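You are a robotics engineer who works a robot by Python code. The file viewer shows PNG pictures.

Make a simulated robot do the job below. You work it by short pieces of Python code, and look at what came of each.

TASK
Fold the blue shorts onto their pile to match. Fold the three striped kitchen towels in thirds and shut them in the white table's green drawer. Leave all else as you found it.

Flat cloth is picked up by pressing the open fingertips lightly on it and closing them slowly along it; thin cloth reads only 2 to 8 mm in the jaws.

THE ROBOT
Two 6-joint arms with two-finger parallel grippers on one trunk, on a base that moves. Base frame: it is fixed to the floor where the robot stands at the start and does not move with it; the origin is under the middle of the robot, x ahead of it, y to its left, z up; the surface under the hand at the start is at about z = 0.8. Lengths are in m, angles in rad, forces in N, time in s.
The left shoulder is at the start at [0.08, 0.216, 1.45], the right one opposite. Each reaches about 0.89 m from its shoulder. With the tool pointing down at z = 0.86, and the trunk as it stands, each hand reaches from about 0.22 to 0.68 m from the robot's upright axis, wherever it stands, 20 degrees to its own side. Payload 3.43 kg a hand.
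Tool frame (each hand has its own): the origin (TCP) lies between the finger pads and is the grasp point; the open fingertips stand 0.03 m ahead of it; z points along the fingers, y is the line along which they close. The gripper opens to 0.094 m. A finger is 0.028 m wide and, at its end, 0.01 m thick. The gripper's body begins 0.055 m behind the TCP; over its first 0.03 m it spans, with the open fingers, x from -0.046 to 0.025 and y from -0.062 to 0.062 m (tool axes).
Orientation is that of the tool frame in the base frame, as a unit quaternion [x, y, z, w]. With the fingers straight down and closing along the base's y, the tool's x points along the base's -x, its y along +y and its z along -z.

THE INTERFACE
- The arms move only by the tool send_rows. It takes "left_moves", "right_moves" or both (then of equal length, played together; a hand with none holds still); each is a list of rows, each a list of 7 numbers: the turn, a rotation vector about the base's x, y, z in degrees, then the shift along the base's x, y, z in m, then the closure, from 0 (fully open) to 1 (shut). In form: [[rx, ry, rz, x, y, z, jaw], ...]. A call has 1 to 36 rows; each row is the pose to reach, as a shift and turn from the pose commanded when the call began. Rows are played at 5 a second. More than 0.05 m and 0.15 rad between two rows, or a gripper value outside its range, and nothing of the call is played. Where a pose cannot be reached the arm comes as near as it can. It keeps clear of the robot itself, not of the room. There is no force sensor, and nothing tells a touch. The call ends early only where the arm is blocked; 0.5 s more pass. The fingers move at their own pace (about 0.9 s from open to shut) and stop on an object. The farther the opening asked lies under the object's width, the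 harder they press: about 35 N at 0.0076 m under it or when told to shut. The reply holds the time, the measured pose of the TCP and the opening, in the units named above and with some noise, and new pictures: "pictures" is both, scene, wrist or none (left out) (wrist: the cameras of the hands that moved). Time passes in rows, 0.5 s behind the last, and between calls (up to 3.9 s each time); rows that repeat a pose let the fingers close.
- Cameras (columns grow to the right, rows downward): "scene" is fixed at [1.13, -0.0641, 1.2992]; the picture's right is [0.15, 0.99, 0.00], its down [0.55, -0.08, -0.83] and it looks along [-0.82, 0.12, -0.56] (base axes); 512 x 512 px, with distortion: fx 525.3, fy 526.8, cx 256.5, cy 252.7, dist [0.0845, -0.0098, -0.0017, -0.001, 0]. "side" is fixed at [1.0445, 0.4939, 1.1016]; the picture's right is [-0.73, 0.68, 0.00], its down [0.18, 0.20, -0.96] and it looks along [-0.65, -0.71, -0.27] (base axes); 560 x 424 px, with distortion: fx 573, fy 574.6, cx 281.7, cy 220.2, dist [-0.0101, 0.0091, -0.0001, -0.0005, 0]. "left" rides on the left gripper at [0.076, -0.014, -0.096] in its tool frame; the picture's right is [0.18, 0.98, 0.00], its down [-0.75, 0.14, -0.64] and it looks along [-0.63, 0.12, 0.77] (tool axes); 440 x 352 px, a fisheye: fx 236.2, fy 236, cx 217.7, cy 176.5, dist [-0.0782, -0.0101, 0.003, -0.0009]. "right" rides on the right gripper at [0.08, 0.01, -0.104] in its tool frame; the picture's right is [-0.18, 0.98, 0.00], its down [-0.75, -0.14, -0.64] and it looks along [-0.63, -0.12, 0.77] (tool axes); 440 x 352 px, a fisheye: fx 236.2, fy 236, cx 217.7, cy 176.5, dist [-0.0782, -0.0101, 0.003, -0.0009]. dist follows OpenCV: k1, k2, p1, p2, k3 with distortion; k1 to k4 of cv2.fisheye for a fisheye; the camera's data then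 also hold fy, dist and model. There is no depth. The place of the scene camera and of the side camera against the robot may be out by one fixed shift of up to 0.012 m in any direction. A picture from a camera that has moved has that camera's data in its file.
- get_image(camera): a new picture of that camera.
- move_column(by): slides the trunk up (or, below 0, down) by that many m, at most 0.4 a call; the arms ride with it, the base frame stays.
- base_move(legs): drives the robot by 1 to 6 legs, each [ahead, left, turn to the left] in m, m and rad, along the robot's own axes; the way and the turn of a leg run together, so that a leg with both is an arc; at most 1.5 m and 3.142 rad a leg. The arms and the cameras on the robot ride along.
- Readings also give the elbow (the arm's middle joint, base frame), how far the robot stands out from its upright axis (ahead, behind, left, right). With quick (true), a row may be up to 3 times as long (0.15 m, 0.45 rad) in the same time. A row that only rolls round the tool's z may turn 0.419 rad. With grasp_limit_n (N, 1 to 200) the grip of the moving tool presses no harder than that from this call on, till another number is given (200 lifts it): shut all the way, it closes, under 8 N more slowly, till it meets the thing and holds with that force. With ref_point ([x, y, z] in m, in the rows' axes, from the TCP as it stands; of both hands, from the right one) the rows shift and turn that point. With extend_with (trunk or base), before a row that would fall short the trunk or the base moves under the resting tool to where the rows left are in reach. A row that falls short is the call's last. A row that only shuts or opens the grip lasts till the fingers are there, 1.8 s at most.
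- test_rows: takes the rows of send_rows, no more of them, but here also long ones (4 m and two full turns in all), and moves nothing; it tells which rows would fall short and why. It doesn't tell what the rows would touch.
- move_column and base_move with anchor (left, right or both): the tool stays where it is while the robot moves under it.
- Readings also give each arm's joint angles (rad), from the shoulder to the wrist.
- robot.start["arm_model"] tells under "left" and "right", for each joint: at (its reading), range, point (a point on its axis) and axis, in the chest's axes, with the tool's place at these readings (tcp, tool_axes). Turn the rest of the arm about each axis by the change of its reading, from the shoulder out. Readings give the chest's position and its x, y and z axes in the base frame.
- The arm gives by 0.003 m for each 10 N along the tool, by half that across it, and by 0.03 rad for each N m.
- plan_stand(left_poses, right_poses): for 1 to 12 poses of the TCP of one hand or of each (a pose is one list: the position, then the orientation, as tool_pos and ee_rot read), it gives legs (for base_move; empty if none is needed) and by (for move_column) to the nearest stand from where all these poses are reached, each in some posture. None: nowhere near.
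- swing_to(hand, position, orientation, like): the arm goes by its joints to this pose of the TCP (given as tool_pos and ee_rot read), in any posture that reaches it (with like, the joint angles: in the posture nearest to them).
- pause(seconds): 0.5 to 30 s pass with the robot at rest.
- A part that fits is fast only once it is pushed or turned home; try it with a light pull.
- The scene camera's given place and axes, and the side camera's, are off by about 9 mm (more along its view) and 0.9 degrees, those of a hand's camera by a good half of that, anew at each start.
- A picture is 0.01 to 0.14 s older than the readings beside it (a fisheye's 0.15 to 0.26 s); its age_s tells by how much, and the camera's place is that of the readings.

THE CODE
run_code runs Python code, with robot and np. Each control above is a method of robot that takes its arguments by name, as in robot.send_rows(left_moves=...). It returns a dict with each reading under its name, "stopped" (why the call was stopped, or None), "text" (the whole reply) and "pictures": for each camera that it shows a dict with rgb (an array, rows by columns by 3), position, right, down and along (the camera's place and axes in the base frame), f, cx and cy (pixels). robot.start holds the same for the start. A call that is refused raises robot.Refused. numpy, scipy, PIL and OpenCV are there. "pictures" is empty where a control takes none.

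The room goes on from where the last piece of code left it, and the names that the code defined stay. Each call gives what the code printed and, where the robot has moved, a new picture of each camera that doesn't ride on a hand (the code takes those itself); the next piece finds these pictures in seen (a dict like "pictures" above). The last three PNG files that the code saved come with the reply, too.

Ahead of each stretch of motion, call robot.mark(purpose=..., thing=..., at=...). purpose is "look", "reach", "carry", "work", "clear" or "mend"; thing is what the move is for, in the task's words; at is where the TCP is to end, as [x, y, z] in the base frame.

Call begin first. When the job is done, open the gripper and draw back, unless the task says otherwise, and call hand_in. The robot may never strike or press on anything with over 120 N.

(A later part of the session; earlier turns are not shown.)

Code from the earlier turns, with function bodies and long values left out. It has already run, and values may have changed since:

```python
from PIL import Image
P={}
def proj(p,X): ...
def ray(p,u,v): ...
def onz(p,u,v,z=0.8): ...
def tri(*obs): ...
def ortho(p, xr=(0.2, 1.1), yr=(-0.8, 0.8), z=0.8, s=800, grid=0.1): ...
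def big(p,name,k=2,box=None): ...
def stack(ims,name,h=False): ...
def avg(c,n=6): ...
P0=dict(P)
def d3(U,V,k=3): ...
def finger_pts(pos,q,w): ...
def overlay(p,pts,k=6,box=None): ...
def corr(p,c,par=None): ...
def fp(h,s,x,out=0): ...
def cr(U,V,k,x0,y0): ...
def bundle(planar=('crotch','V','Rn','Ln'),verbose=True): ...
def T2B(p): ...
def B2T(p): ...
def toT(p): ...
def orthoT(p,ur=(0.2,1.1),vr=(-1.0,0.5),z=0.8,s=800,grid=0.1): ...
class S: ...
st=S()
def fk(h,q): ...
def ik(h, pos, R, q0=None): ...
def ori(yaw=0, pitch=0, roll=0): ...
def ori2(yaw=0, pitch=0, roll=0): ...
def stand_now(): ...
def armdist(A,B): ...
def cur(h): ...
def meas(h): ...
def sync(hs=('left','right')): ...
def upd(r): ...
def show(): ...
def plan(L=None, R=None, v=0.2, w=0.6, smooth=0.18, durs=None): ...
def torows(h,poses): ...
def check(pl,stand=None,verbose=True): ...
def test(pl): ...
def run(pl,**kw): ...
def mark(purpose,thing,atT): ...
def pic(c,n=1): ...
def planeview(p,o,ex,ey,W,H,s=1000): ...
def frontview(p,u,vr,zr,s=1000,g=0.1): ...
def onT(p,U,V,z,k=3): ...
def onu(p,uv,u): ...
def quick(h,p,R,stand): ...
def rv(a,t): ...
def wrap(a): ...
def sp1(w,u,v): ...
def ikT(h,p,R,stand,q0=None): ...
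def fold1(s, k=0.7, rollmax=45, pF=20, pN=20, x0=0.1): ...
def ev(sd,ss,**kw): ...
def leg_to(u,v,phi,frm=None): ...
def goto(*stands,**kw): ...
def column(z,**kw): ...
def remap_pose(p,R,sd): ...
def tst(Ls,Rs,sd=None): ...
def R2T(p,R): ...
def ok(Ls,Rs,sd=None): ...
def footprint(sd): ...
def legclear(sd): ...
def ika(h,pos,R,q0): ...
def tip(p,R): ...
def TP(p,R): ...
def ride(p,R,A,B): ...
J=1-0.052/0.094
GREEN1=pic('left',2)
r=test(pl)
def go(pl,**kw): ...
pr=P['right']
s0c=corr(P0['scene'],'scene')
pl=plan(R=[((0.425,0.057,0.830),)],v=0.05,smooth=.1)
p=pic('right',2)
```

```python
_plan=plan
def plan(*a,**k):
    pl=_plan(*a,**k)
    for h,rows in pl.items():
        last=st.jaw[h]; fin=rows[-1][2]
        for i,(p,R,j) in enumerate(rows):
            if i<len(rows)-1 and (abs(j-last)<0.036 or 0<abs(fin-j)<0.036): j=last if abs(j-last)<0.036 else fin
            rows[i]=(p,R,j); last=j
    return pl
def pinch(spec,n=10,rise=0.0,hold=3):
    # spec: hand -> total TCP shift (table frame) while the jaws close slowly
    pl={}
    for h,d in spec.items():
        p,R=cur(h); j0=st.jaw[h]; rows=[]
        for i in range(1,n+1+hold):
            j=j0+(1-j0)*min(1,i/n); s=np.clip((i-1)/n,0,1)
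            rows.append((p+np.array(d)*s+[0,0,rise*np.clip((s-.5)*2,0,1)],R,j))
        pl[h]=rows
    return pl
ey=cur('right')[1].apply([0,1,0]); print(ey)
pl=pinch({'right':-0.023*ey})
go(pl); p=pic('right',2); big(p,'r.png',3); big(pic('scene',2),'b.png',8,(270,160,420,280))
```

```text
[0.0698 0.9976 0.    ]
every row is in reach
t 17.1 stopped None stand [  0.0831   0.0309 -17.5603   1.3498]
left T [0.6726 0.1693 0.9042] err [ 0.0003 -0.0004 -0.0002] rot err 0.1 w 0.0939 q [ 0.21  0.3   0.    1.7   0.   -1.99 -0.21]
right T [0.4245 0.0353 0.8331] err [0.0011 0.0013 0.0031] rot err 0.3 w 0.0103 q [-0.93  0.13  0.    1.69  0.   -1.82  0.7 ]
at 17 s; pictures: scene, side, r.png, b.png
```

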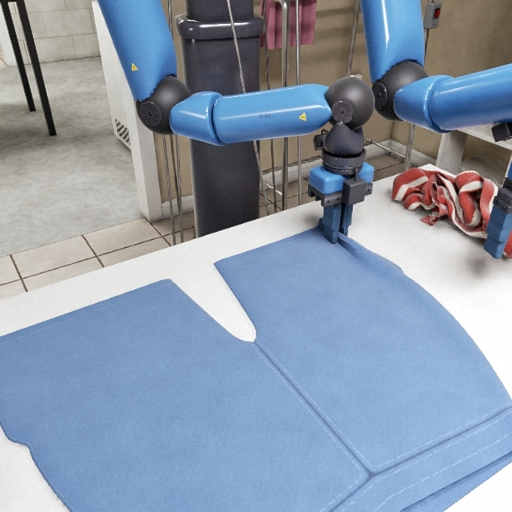

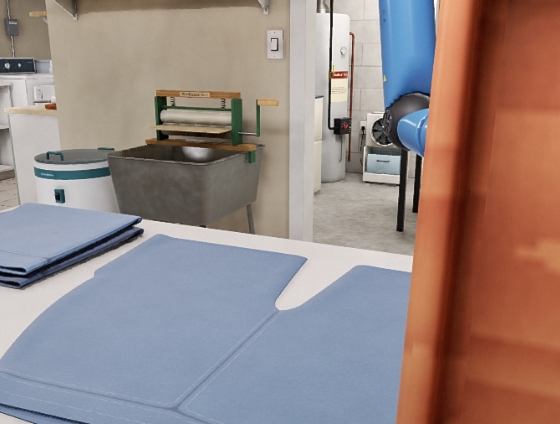

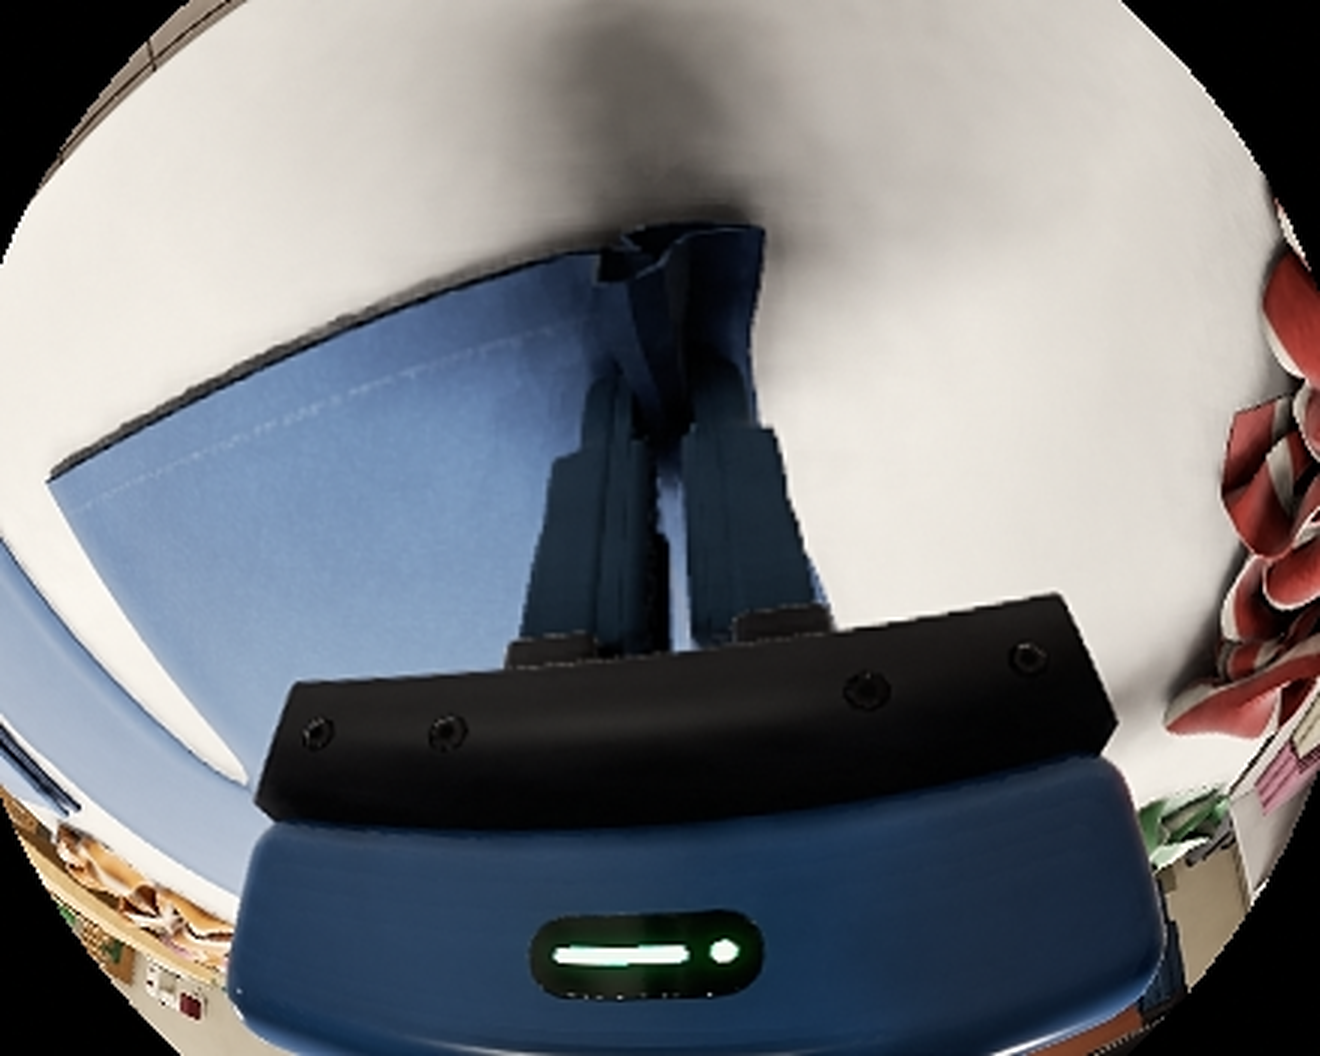

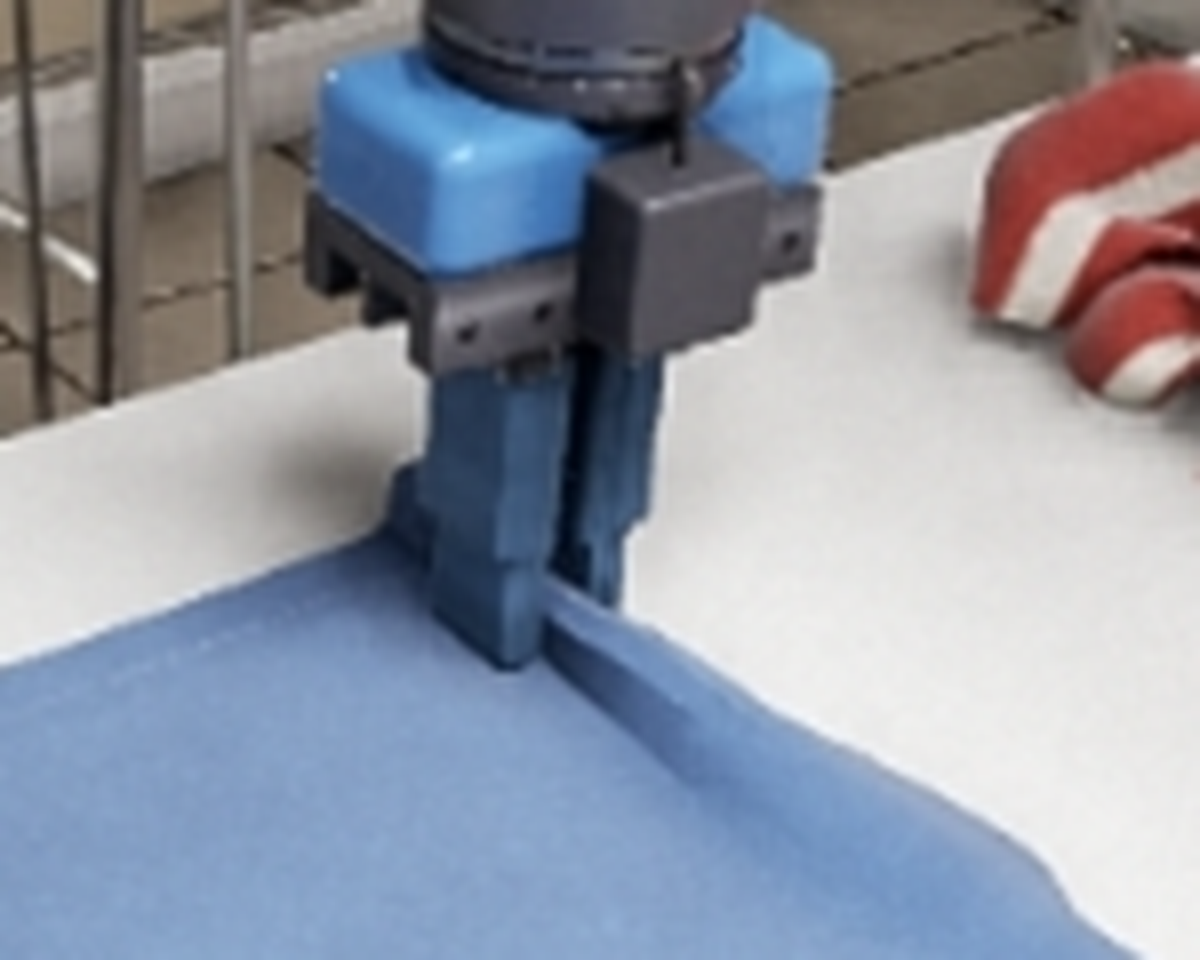

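```python
Rg=ori2(-15,4)
Rn=ori(-4,8,12)
Lh=tip((0.79,-0.034,0.825),Rg); Lg=tip((0.79,-0.034,0.80),Rg)
print(tst([(Lh,Rg),(Lg,Rg),(tip((0.783,-0.058,0.80),Rg),Rg)],[(tip((0.424,0.012,0.822),Rn),Rn)]*3))
pl=plan(L=[((0.71,0.12,0.905),ori2(-17,2),0.15),((0.775,0.0,0.89),Rg,0.35),(Lh,Rg,J)],
        R=[(tip((0.424,0.028,0.815),ori(-4,4,6)),ori(-4,4,6)),(tip((0.424,0.012,0.822),Rn),Rn),(None,)],v=0.18)
check(pl)
mark('reach','blue shorts',Lg)
if go(pl):
    p=pic('left',2); big(p,'l.png',3); orthoT(p,(0.65,0.95),(-0.2,0.15),.804,3000,.025).save('b.png')
```

```text
every row is in reach
rows 10 ik err [0. 0.] at [0 0] arm dist 0.160 at 0 elbow z 0.987 dq 0.17 
  end q {'left': array([-0.11,  0.81,  0.  ,  0.66, -0.01, -1.4 ,  0.15]), 'right': array([-0.81, -0.03,  0.  ,  1.92,  0.11, -1.66,  0.61])}
every row is in reach
t 19.7 stopped None stand [  0.0831   0.0309 -17.5603   1.3498]
left T [ 0.7882 -0.0346  0.8545] err [ 0.0002 -0.0011 -0.0004] rot err 0.6 w 0.0521 q [-0.11  0.79  0.    0.7  -0.01 -1.43  0.15]
right T [0.4202 0.0056 0.8508] err [ 0.0004 -0.0002 -0.0003] rot err 0.2 w 0.0042 q [-0.82 -0.04  0.    1.93  0.11 -1.66  0.62]
at 20 s; pictures: scene, side, l.png, b.png
```

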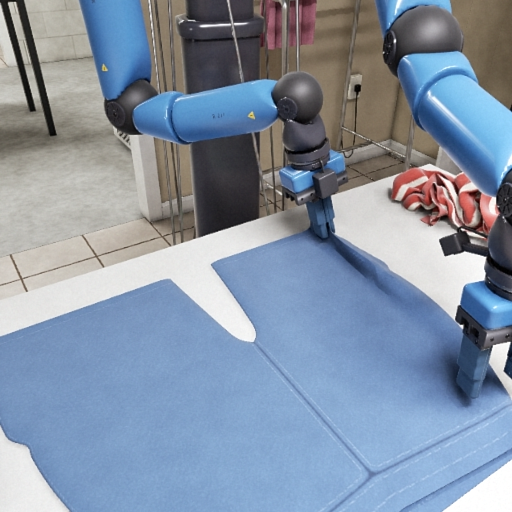

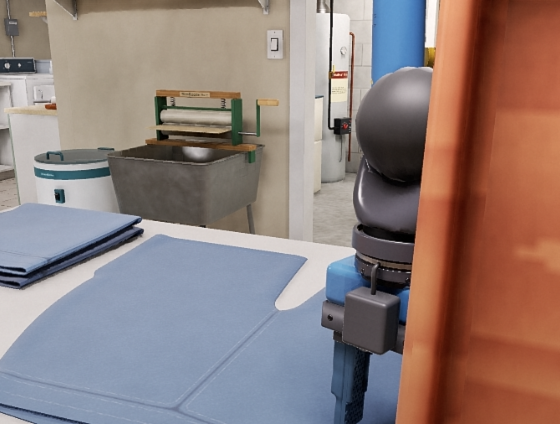

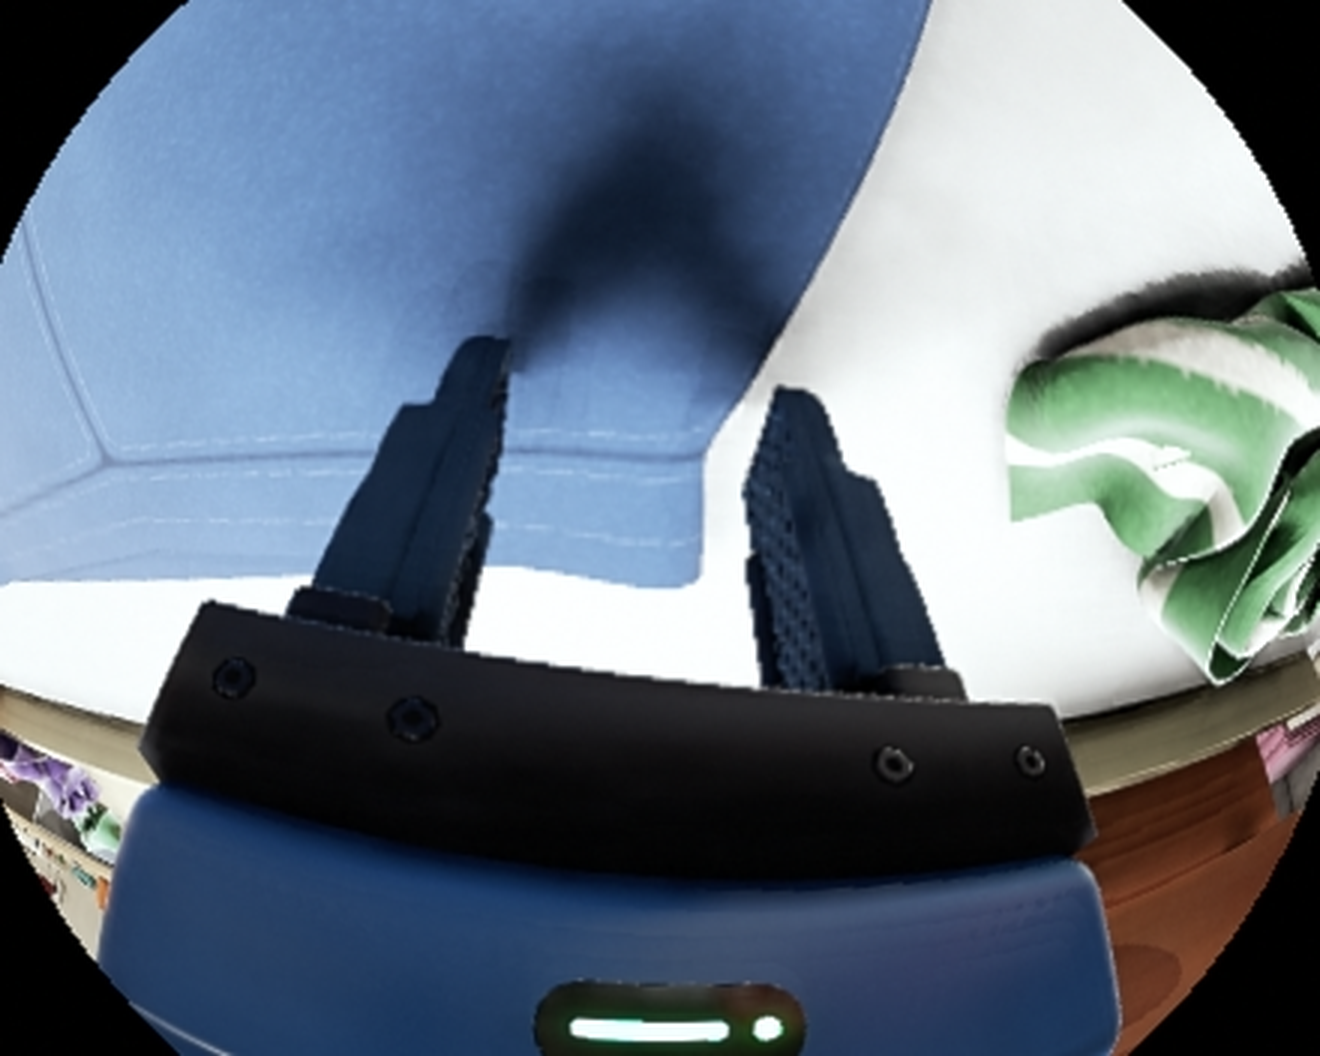

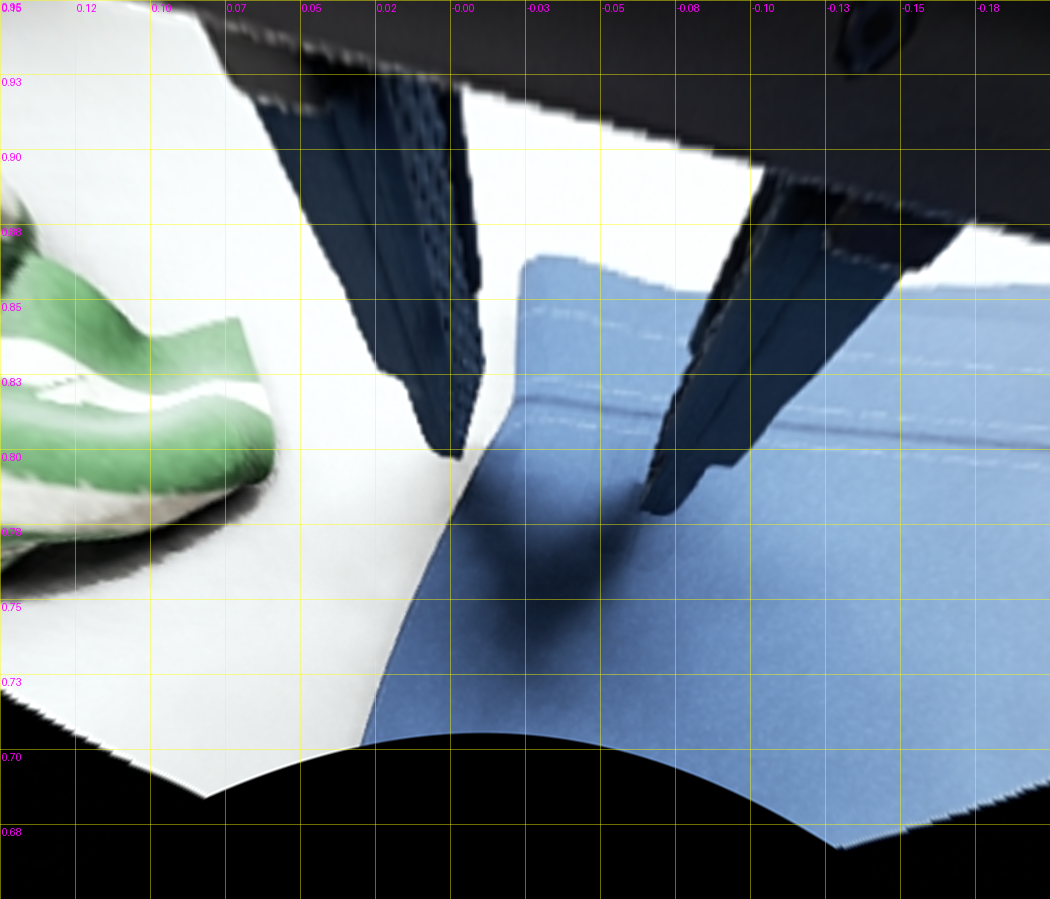

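```python
def pinch(spec,n=10,rise=0.0,hold=2):
    pl={}
    for h,d in spec.items():
        p,R=cur(h); j0=st.jaw[h]; rows=[]
        for i in range(1,n+1+hold):
            j=j0+(1-j0)*min(1,i/n); s=np.clip(i/n,0,1)
            rows.append((p+np.array(d)*s+[0,0,rise*np.clip((s-.5)*2,0,1)],R,j))
        pl[h]=rows
    return pl
Rg=ori2(-15,2); Lg=tip((0.793,-0.042,0.8005),Rg)
pl=plan(L=[(Lg+[0,0,.012],Rg),(Lg,Rg)],v=0.05,smooth=.1)
if go(pl):
    ey=cur('left')[1].apply([0,1,0])
    mark('work','blue shorts',Lg-0.023*ey)
    go(pinch({'left':-0.023*ey},rise=0.0015))
    p=pic('left',2); big(p,'l.png',3); big(pic('right',2),'r.png',3)
```

```text
left hand would fall short: row 5 (row 5: the arm is stretched; short by 0.004 m and 0.0 rad; the last pose is in reach with the trunk moved by -0.15 m; with extend_with the robot looks for a place from which the rows are in reach)
rows 5 ik err [0.0089 0.    ] at [4 0] arm dist 0.185 at 0 elbow z 0.987 dq 0.14 
  end q {'left': array([-0.12,  0.92,  0.  ,  0.37, -0.01, -1.26,  0.16]), 'right': array([-0.81, -0.03,  0.  ,  1.92,  0.11, -1.66,  0.61])}
NOT RUN
at 20 s; pictures: scene, side
```

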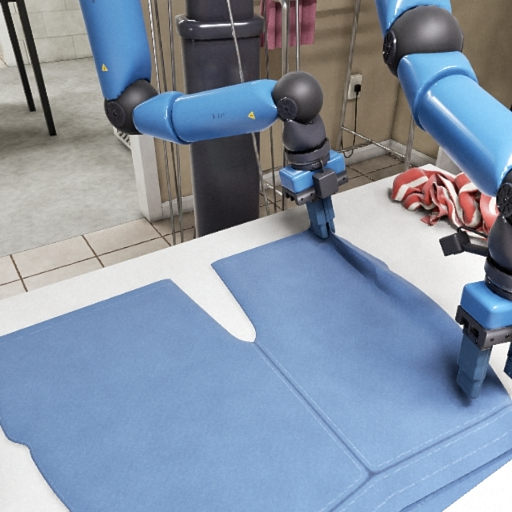

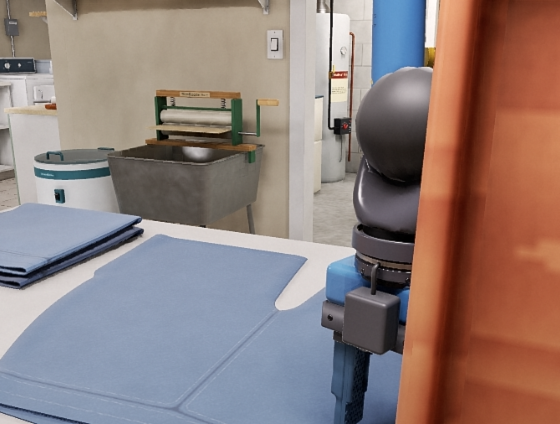

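```python
Rg=ori2(-15,6); Lg=tip((0.790,-0.040,0.8015),Rg)
pl=plan(L=[(Lg+[0,0,.012],Rg),(Lg,Rg)],v=0.05,smooth=.1)
ey=Rg.apply([0,1,0]); print(tst([(Lg,Rg),(Lg-.023*ey,Rg)],None))
mark('reach','blue shorts',Lg)
if go(pl):
    mark('work','blue shorts',Lg-0.023*ey)
    go(pinch({'left':-0.023*ey},rise=0.0015))
    p=pic('left',2); big(p,'l.png',3); big(pic('right',2),'r.png',3)
```

```text
every row is in reach
every row is in reach
t 20.8 stopped None stand [  0.0831   0.0309 -17.5603   1.3499]
left T [ 0.7873 -0.0402  0.8335] err [ 0.0003 -0.001   0.0022] rot err 0.2 w 0.0521 q [-0.13  0.79  0.    0.64 -0.02 -1.32  0.17]
right T [0.4198 0.0059 0.8509] err [-0.      0.0001 -0.0002] rot err 0.2 w 0.0042 q [-0.82 -0.04  0.    1.93  0.11 -1.66  0.62]
every row is in reach
t 23.2 stopped None stand [  0.0831   0.0309 -17.5603   1.3498]
left T [ 0.7818 -0.0623  0.834 ] err [ 0.0008 -0.0009  0.0012] rot err 0.1 w 0.0049 q [-0.16  0.82  0.    0.58 -0.02 -1.3   0.21]
right T [0.4201 0.0057 0.8508] err [ 0.0003 -0.0002 -0.0003] rot err 0.2 w 0.0042 q [-0.82 -0.04  0.    1.93  0.11 -1.66  0.62]
at 23 s; pictures: scene, side, l.png, r.png
```

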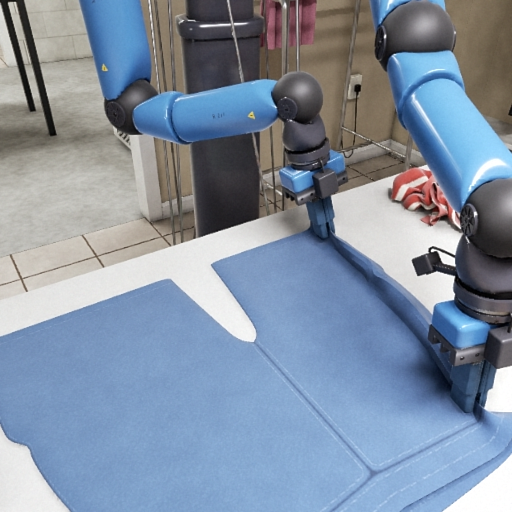

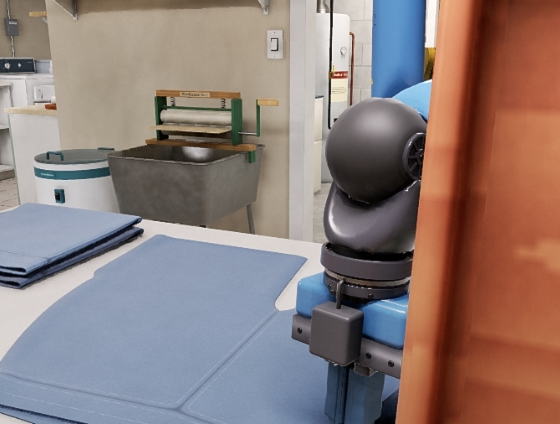

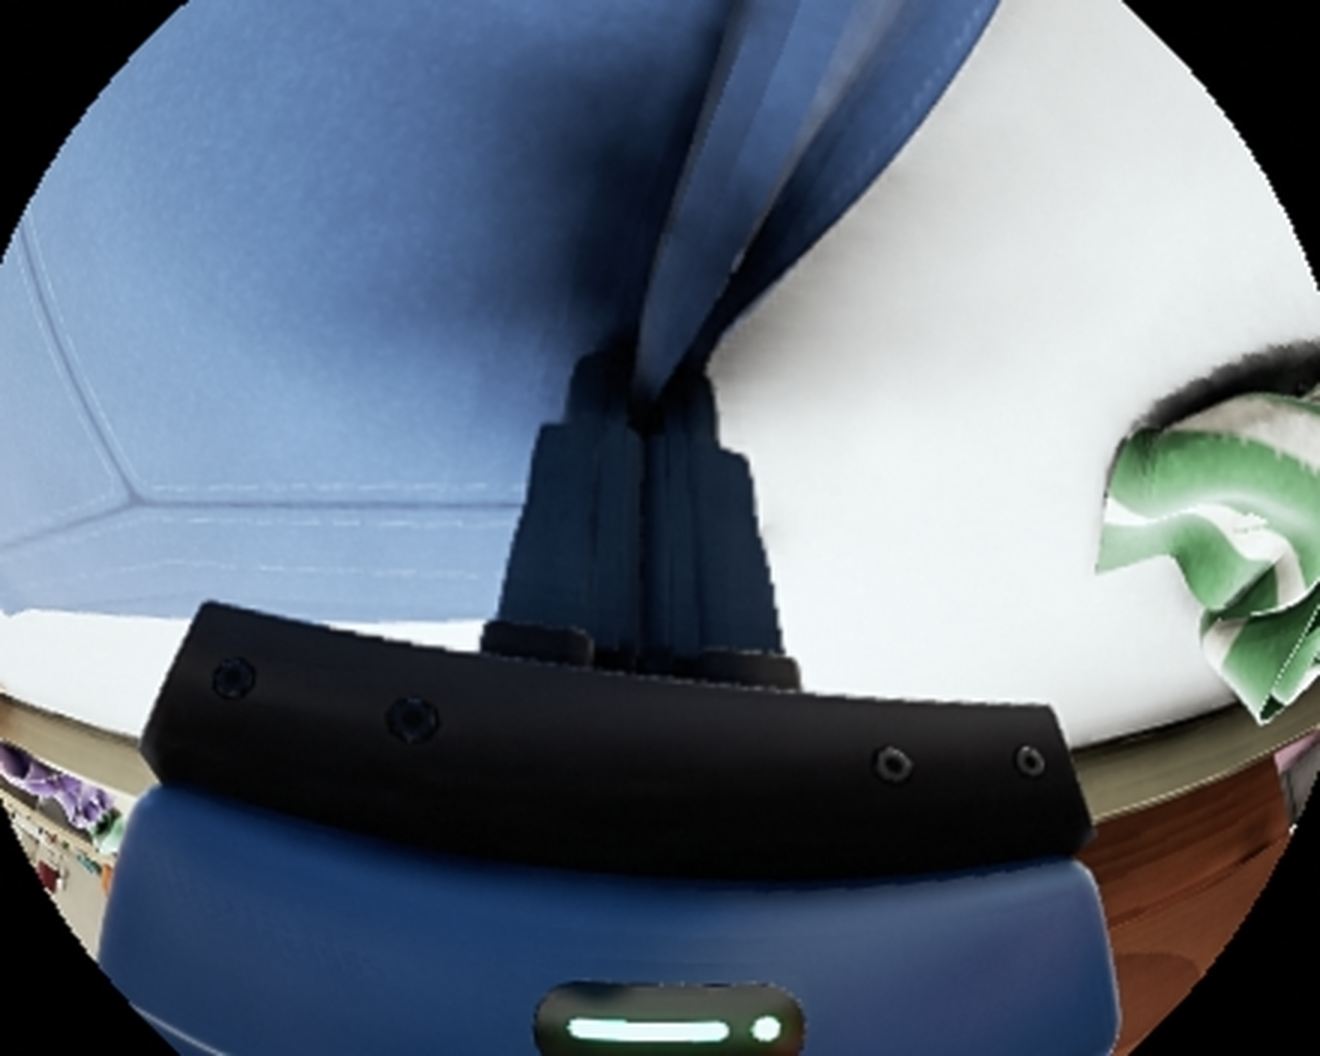

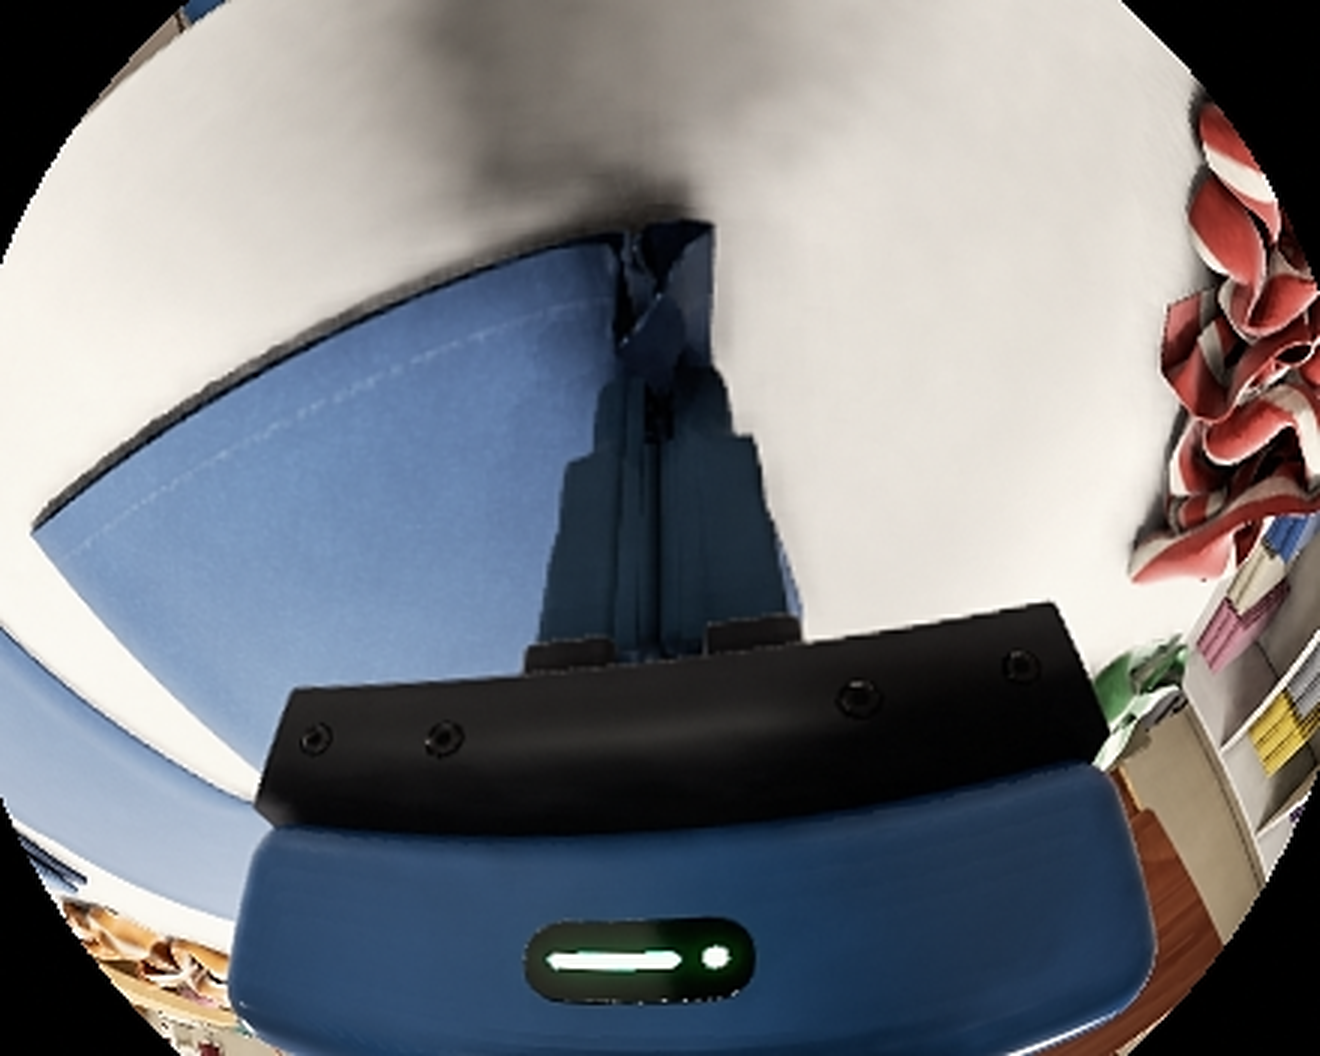

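```python
def W(p,R,j=None): return (tip(p,R),R,j)
pl=plan(L=[W((0.783,-0.076,0.845),ori(-13,14,2)),W((0.778,-0.112,0.885),ori(-10,22,8))],
        R=[W((0.42,-0.012,0.885),ori(-4,13,17)),W((0.415,-0.063,0.95),ori(-6,18,25))],v=0.12)
check(pl); mark('work','blue shorts',(0.775,-0.39,0.84))
if go(pl):
    stack([Image.fromarray(pic('left')['rgb']).resize((880,704)),Image.fromarray(pic('right')['rgb']).resize((880,704))],'h.png',True)
```

```text
rows 9 ik err [0. 0.] at [0 0] arm dist 0.166 at 8 elbow z 0.986 dq 0.12 
  end q {'left': array([-0.34,  0.72,  0.  ,  0.97, -0.34, -1.46,  0.45]), 'right': array([-0.47, -0.16,  0.  ,  2.39,  0.36, -1.81,  0.5 ])}
every row is in reach
t 26.2 stopped None stand [  0.0831   0.0309 -17.5603   1.3498]
left T [ 0.7675 -0.116   0.912 ] err [ 0.0008 -0.0001 -0.0005] rot err 0.3 w 0.0046 q [-0.35  0.7   0.    1.   -0.34 -1.47  0.44]
right T [ 0.4067 -0.0753  0.9752] err [ 0.001  -0.0003 -0.0007] rot err 0.3 w 0.0042 q [-0.48 -0.18  0.    2.41  0.36 -1.8   0.52]
at 27 s; pictures: scene, side, h.png
```

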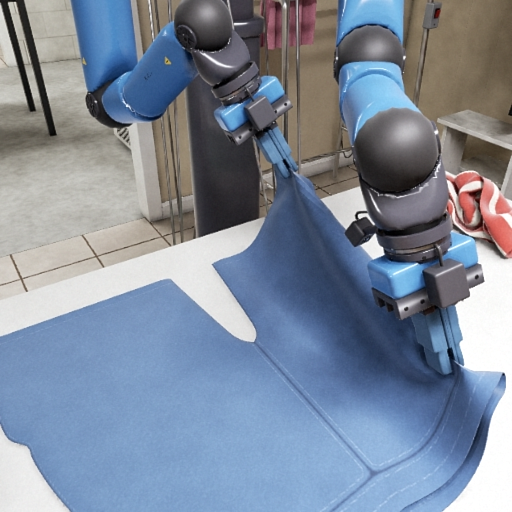

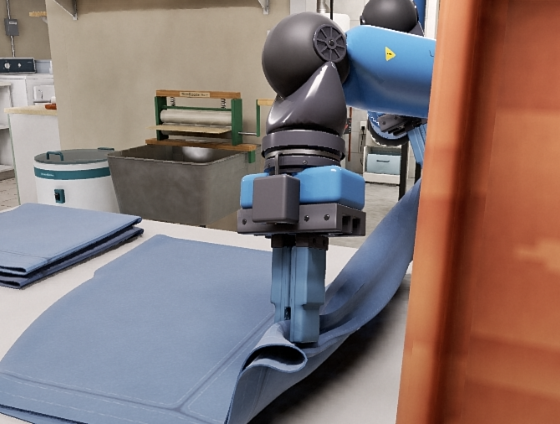

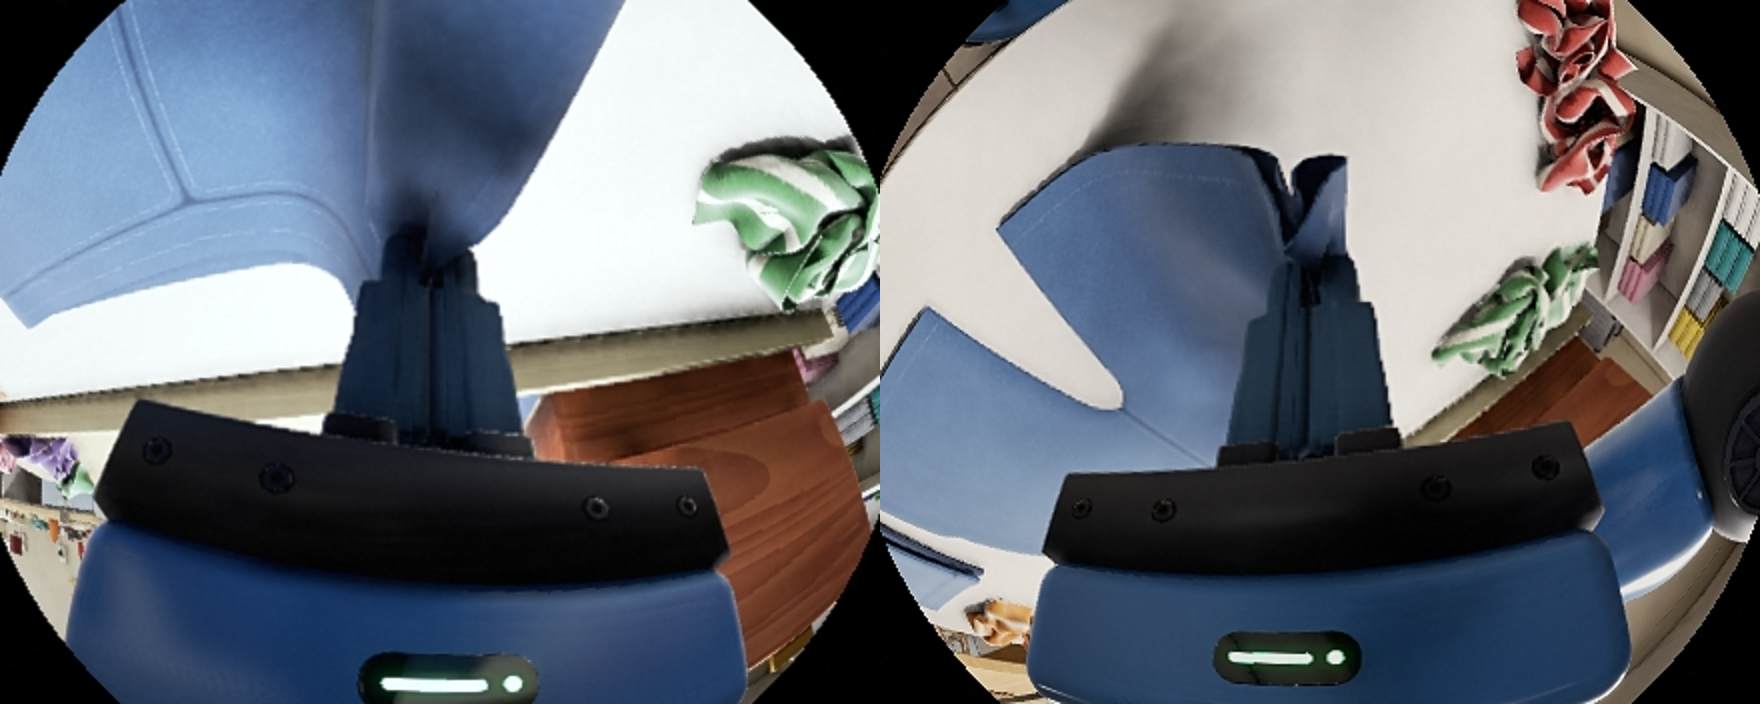

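```python
l=W((0.778,-0.118,0.90),ori(-10,22,10)); r_=W((0.42,-0.072,0.99),ori(-6,17,27))
pl=plan(L=[l],R=[r_],v=0.12,smooth=.1)
A=stand_now()
B=np.array([0.098,-0.345,-5.5,A[3]])
tl=ride(np.array((0.778,-0.118,0.90)),l[1],A,B); tr=ride(np.array((0.42,-0.072,0.99)),r_[1],A,B); print(tl[0],tr[0])
L2=[ride(l[0],l[1],A,B),W((0.785,-0.365,0.85),ori(10,23,18)),W((0.782,-0.38,0.812),ori(15,24,20))]
R2=[ride(r_[0],r_[1],A,B),W((0.425,-0.45,0.88),ori(6,12,35)),W((0.423,-0.475,0.812),ori(4,8,35))]
for a,b in zip(L2,R2):
    a=ikT('left',*a[:2],B);b=ikT('right',*b[:2],B);print(np.round(a[0],2),a[1],np.round(b[0],2),b[1],round(armdist(a[2],b[2]),3))
test(pl); check(pl); print(tst([x[:2] for x in L2],[x[:2] for x in R2],B))
```

```text
[ 0.8087 -0.3454  0.9   ] [ 0.449  -0.3752  0.99  ]
[-0.36  0.75  0.    0.95 -0.37 -1.5   0.45] 0.0 [-0.4  -0.07  0.    2.45  0.45 -1.97  0.54] 0.0 0.15
[-0.44  0.69  0.    0.88 -0.47 -1.38  0.69] 0.0 [-0.03 -0.36  0.    2.27  0.61 -1.68  0.04] 0.0 0.241
[-0.48  0.77  0.    0.6  -0.54 -1.22  0.91] 0.0 [ 0.08 -0.33  0.    2.04  0.62 -1.65 -0.13] 0.0 0.277
every row is in reach
rows 4 ik err [0. 0.] at [0 0] arm dist 0.150 at 3 elbow z 0.986 dq 0.06 
  end q {'left': array([-0.36,  0.75,  0.  ,  0.95, -0.37, -1.5 ,  0.45]), 'right': array([-0.4 , -0.07,  0.  ,  2.45,  0.45, -1.97,  0.54])}
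every row is in reach
at 27 s; pictures: scene, side
```

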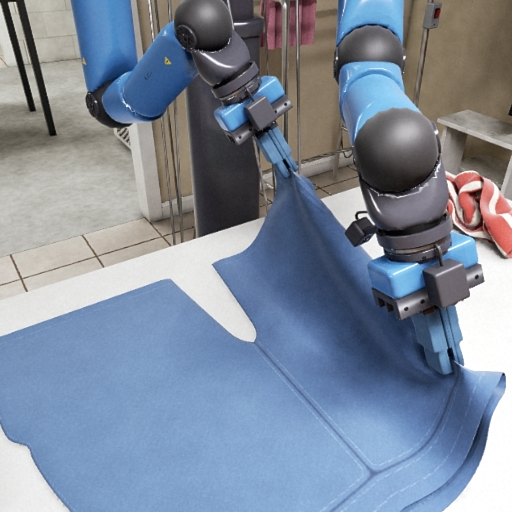

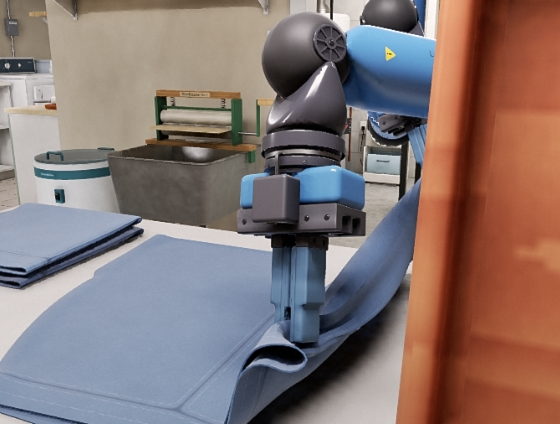

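```python
mark('work','blue shorts',(0.775,-0.39,0.84))
if go(pl):
    r=goto((0.088,-0.335,-5.5))
    stack([Image.fromarray(pic('left')['rgb']).resize((880,704)),Image.fromarray(pic('right')['rgb']).resize((880,704))],'h.png',True)
def tips():
    for h in('left','right'):
        p,R=meas(h); print(h,'tip',p+0.03*R.apply([0,0,1]),'z',R.apply([0,0,1]),'y',R.apply([0,1,0]))
tips()
```

```text
every row is in reach
t 28.1 stopped None stand [  0.0831   0.0309 -17.5603   1.3498]
left T [ 0.7667 -0.1228  0.9275] err [-0.0001  0.0001  0.0001] rot err 0.2 w 0.0046 q [-0.37  0.73  0.    1.   -0.36 -1.52  0.44]
right T [ 0.4115 -0.0857  1.0148] err [ 0.0003 -0.0007 -0.0008] rot err 0.3 w 0.0042 q [-0.41 -0.08  0.    2.46  0.45 -1.97  0.55]
[[0.07810249536347537, -0.35818392491707013, 0.210492303504891]] None
t 30.9 stopped None stand [ 0.0917 -0.3402 -5.2417  1.3498]
left T [ 0.79   -0.3424  0.9274] err [0. 0. 0.] rot err 0.0 w 0.0046 q [-0.37  0.73  0.    0.99 -0.36 -1.51  0.44]
right T [ 0.4345 -0.3794  1.0148] err [0. 0. 0.] rot err 0.0 w 0.0042 q [-0.41 -0.08  0.    2.46  0.45 -1.97  0.55]
left tip [ 0.8001 -0.3355  0.9   ] z [ 0.3344  0.2291 -0.9141] y [-0.0379  0.9725  0.2299]
right tip [ 0.4404 -0.365   0.9892] z [ 0.1962  0.4804 -0.8549] y [-0.0797  0.8767  0.4743]
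at 32 s; pictures: scene, side, h.png
```

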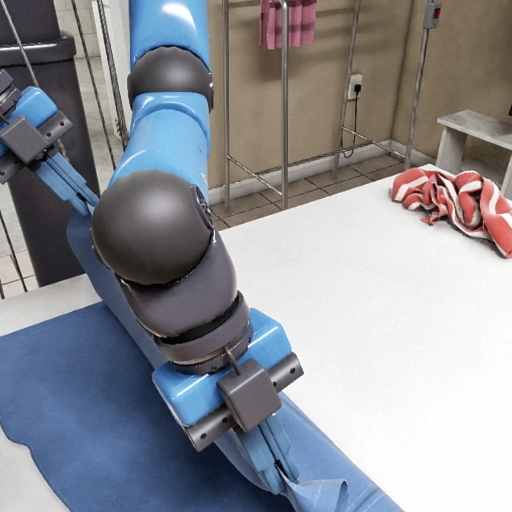

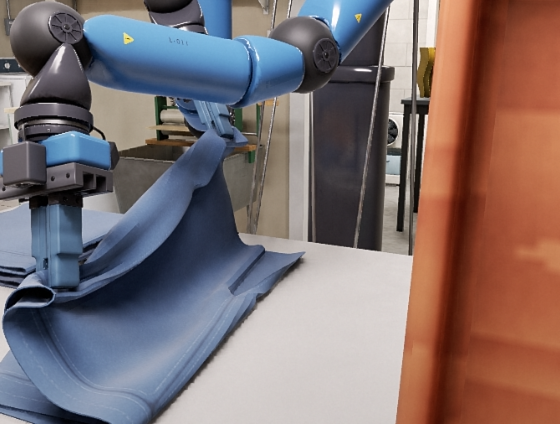

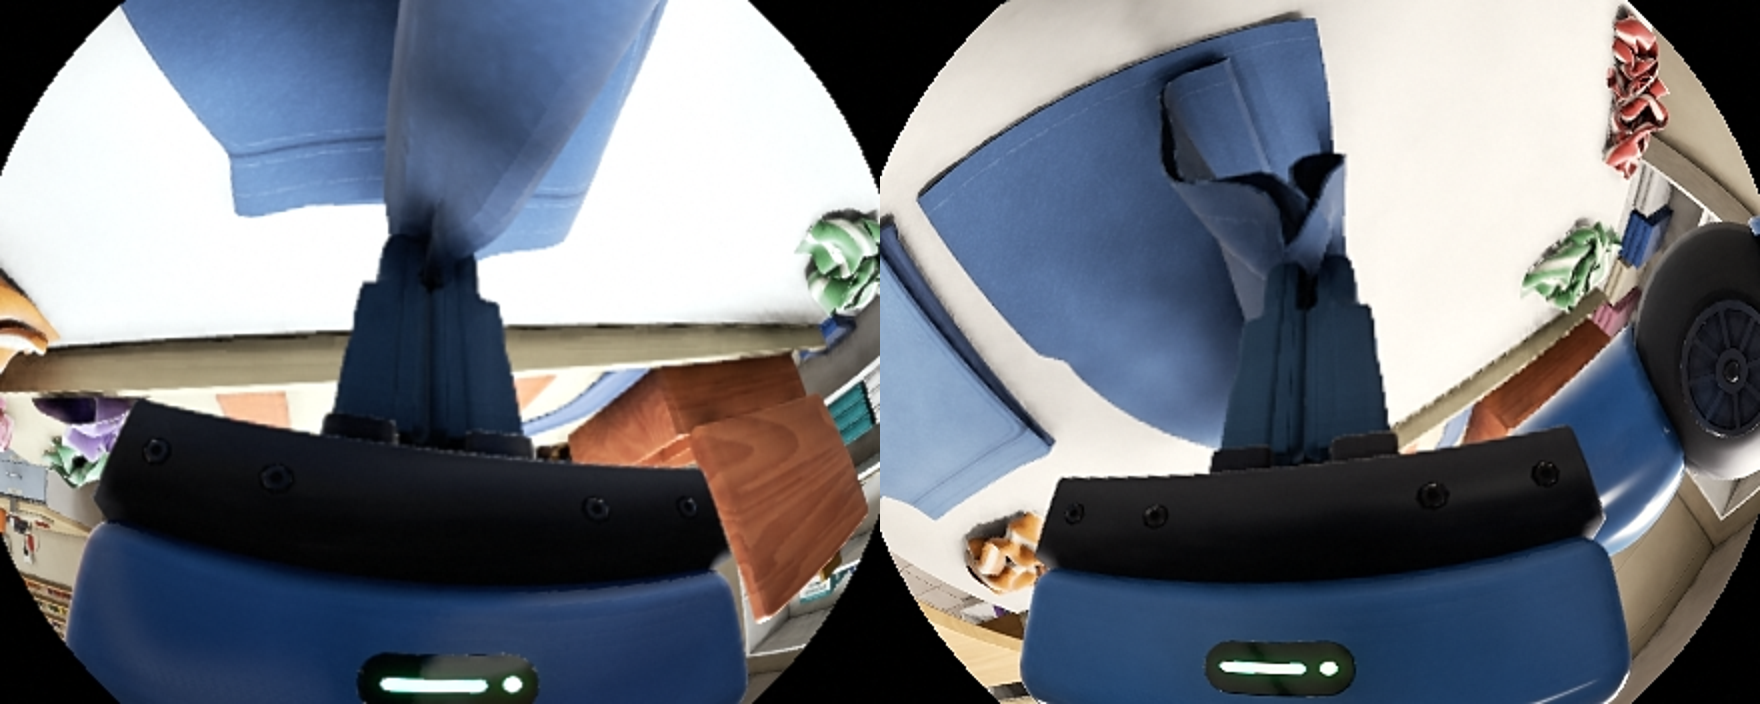

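```python
pr=pic('right',3); pl_=pic('left',3); psd=pic('side',3)
big(psd,'s.png',4,(0,100,330,424))
stack([orthoT(pr,(0.33,0.93),(-0.65,-0.1),.806,1400,.05),orthoT(pl_,(0.33,0.93),(-0.65,-0.1),.806,1400,.05)],'a.png',True)
big(pr,'r.png',6,(100,0,280,160))
```

```text
at 32 s; pictures: s.png, a.png, r.png
```

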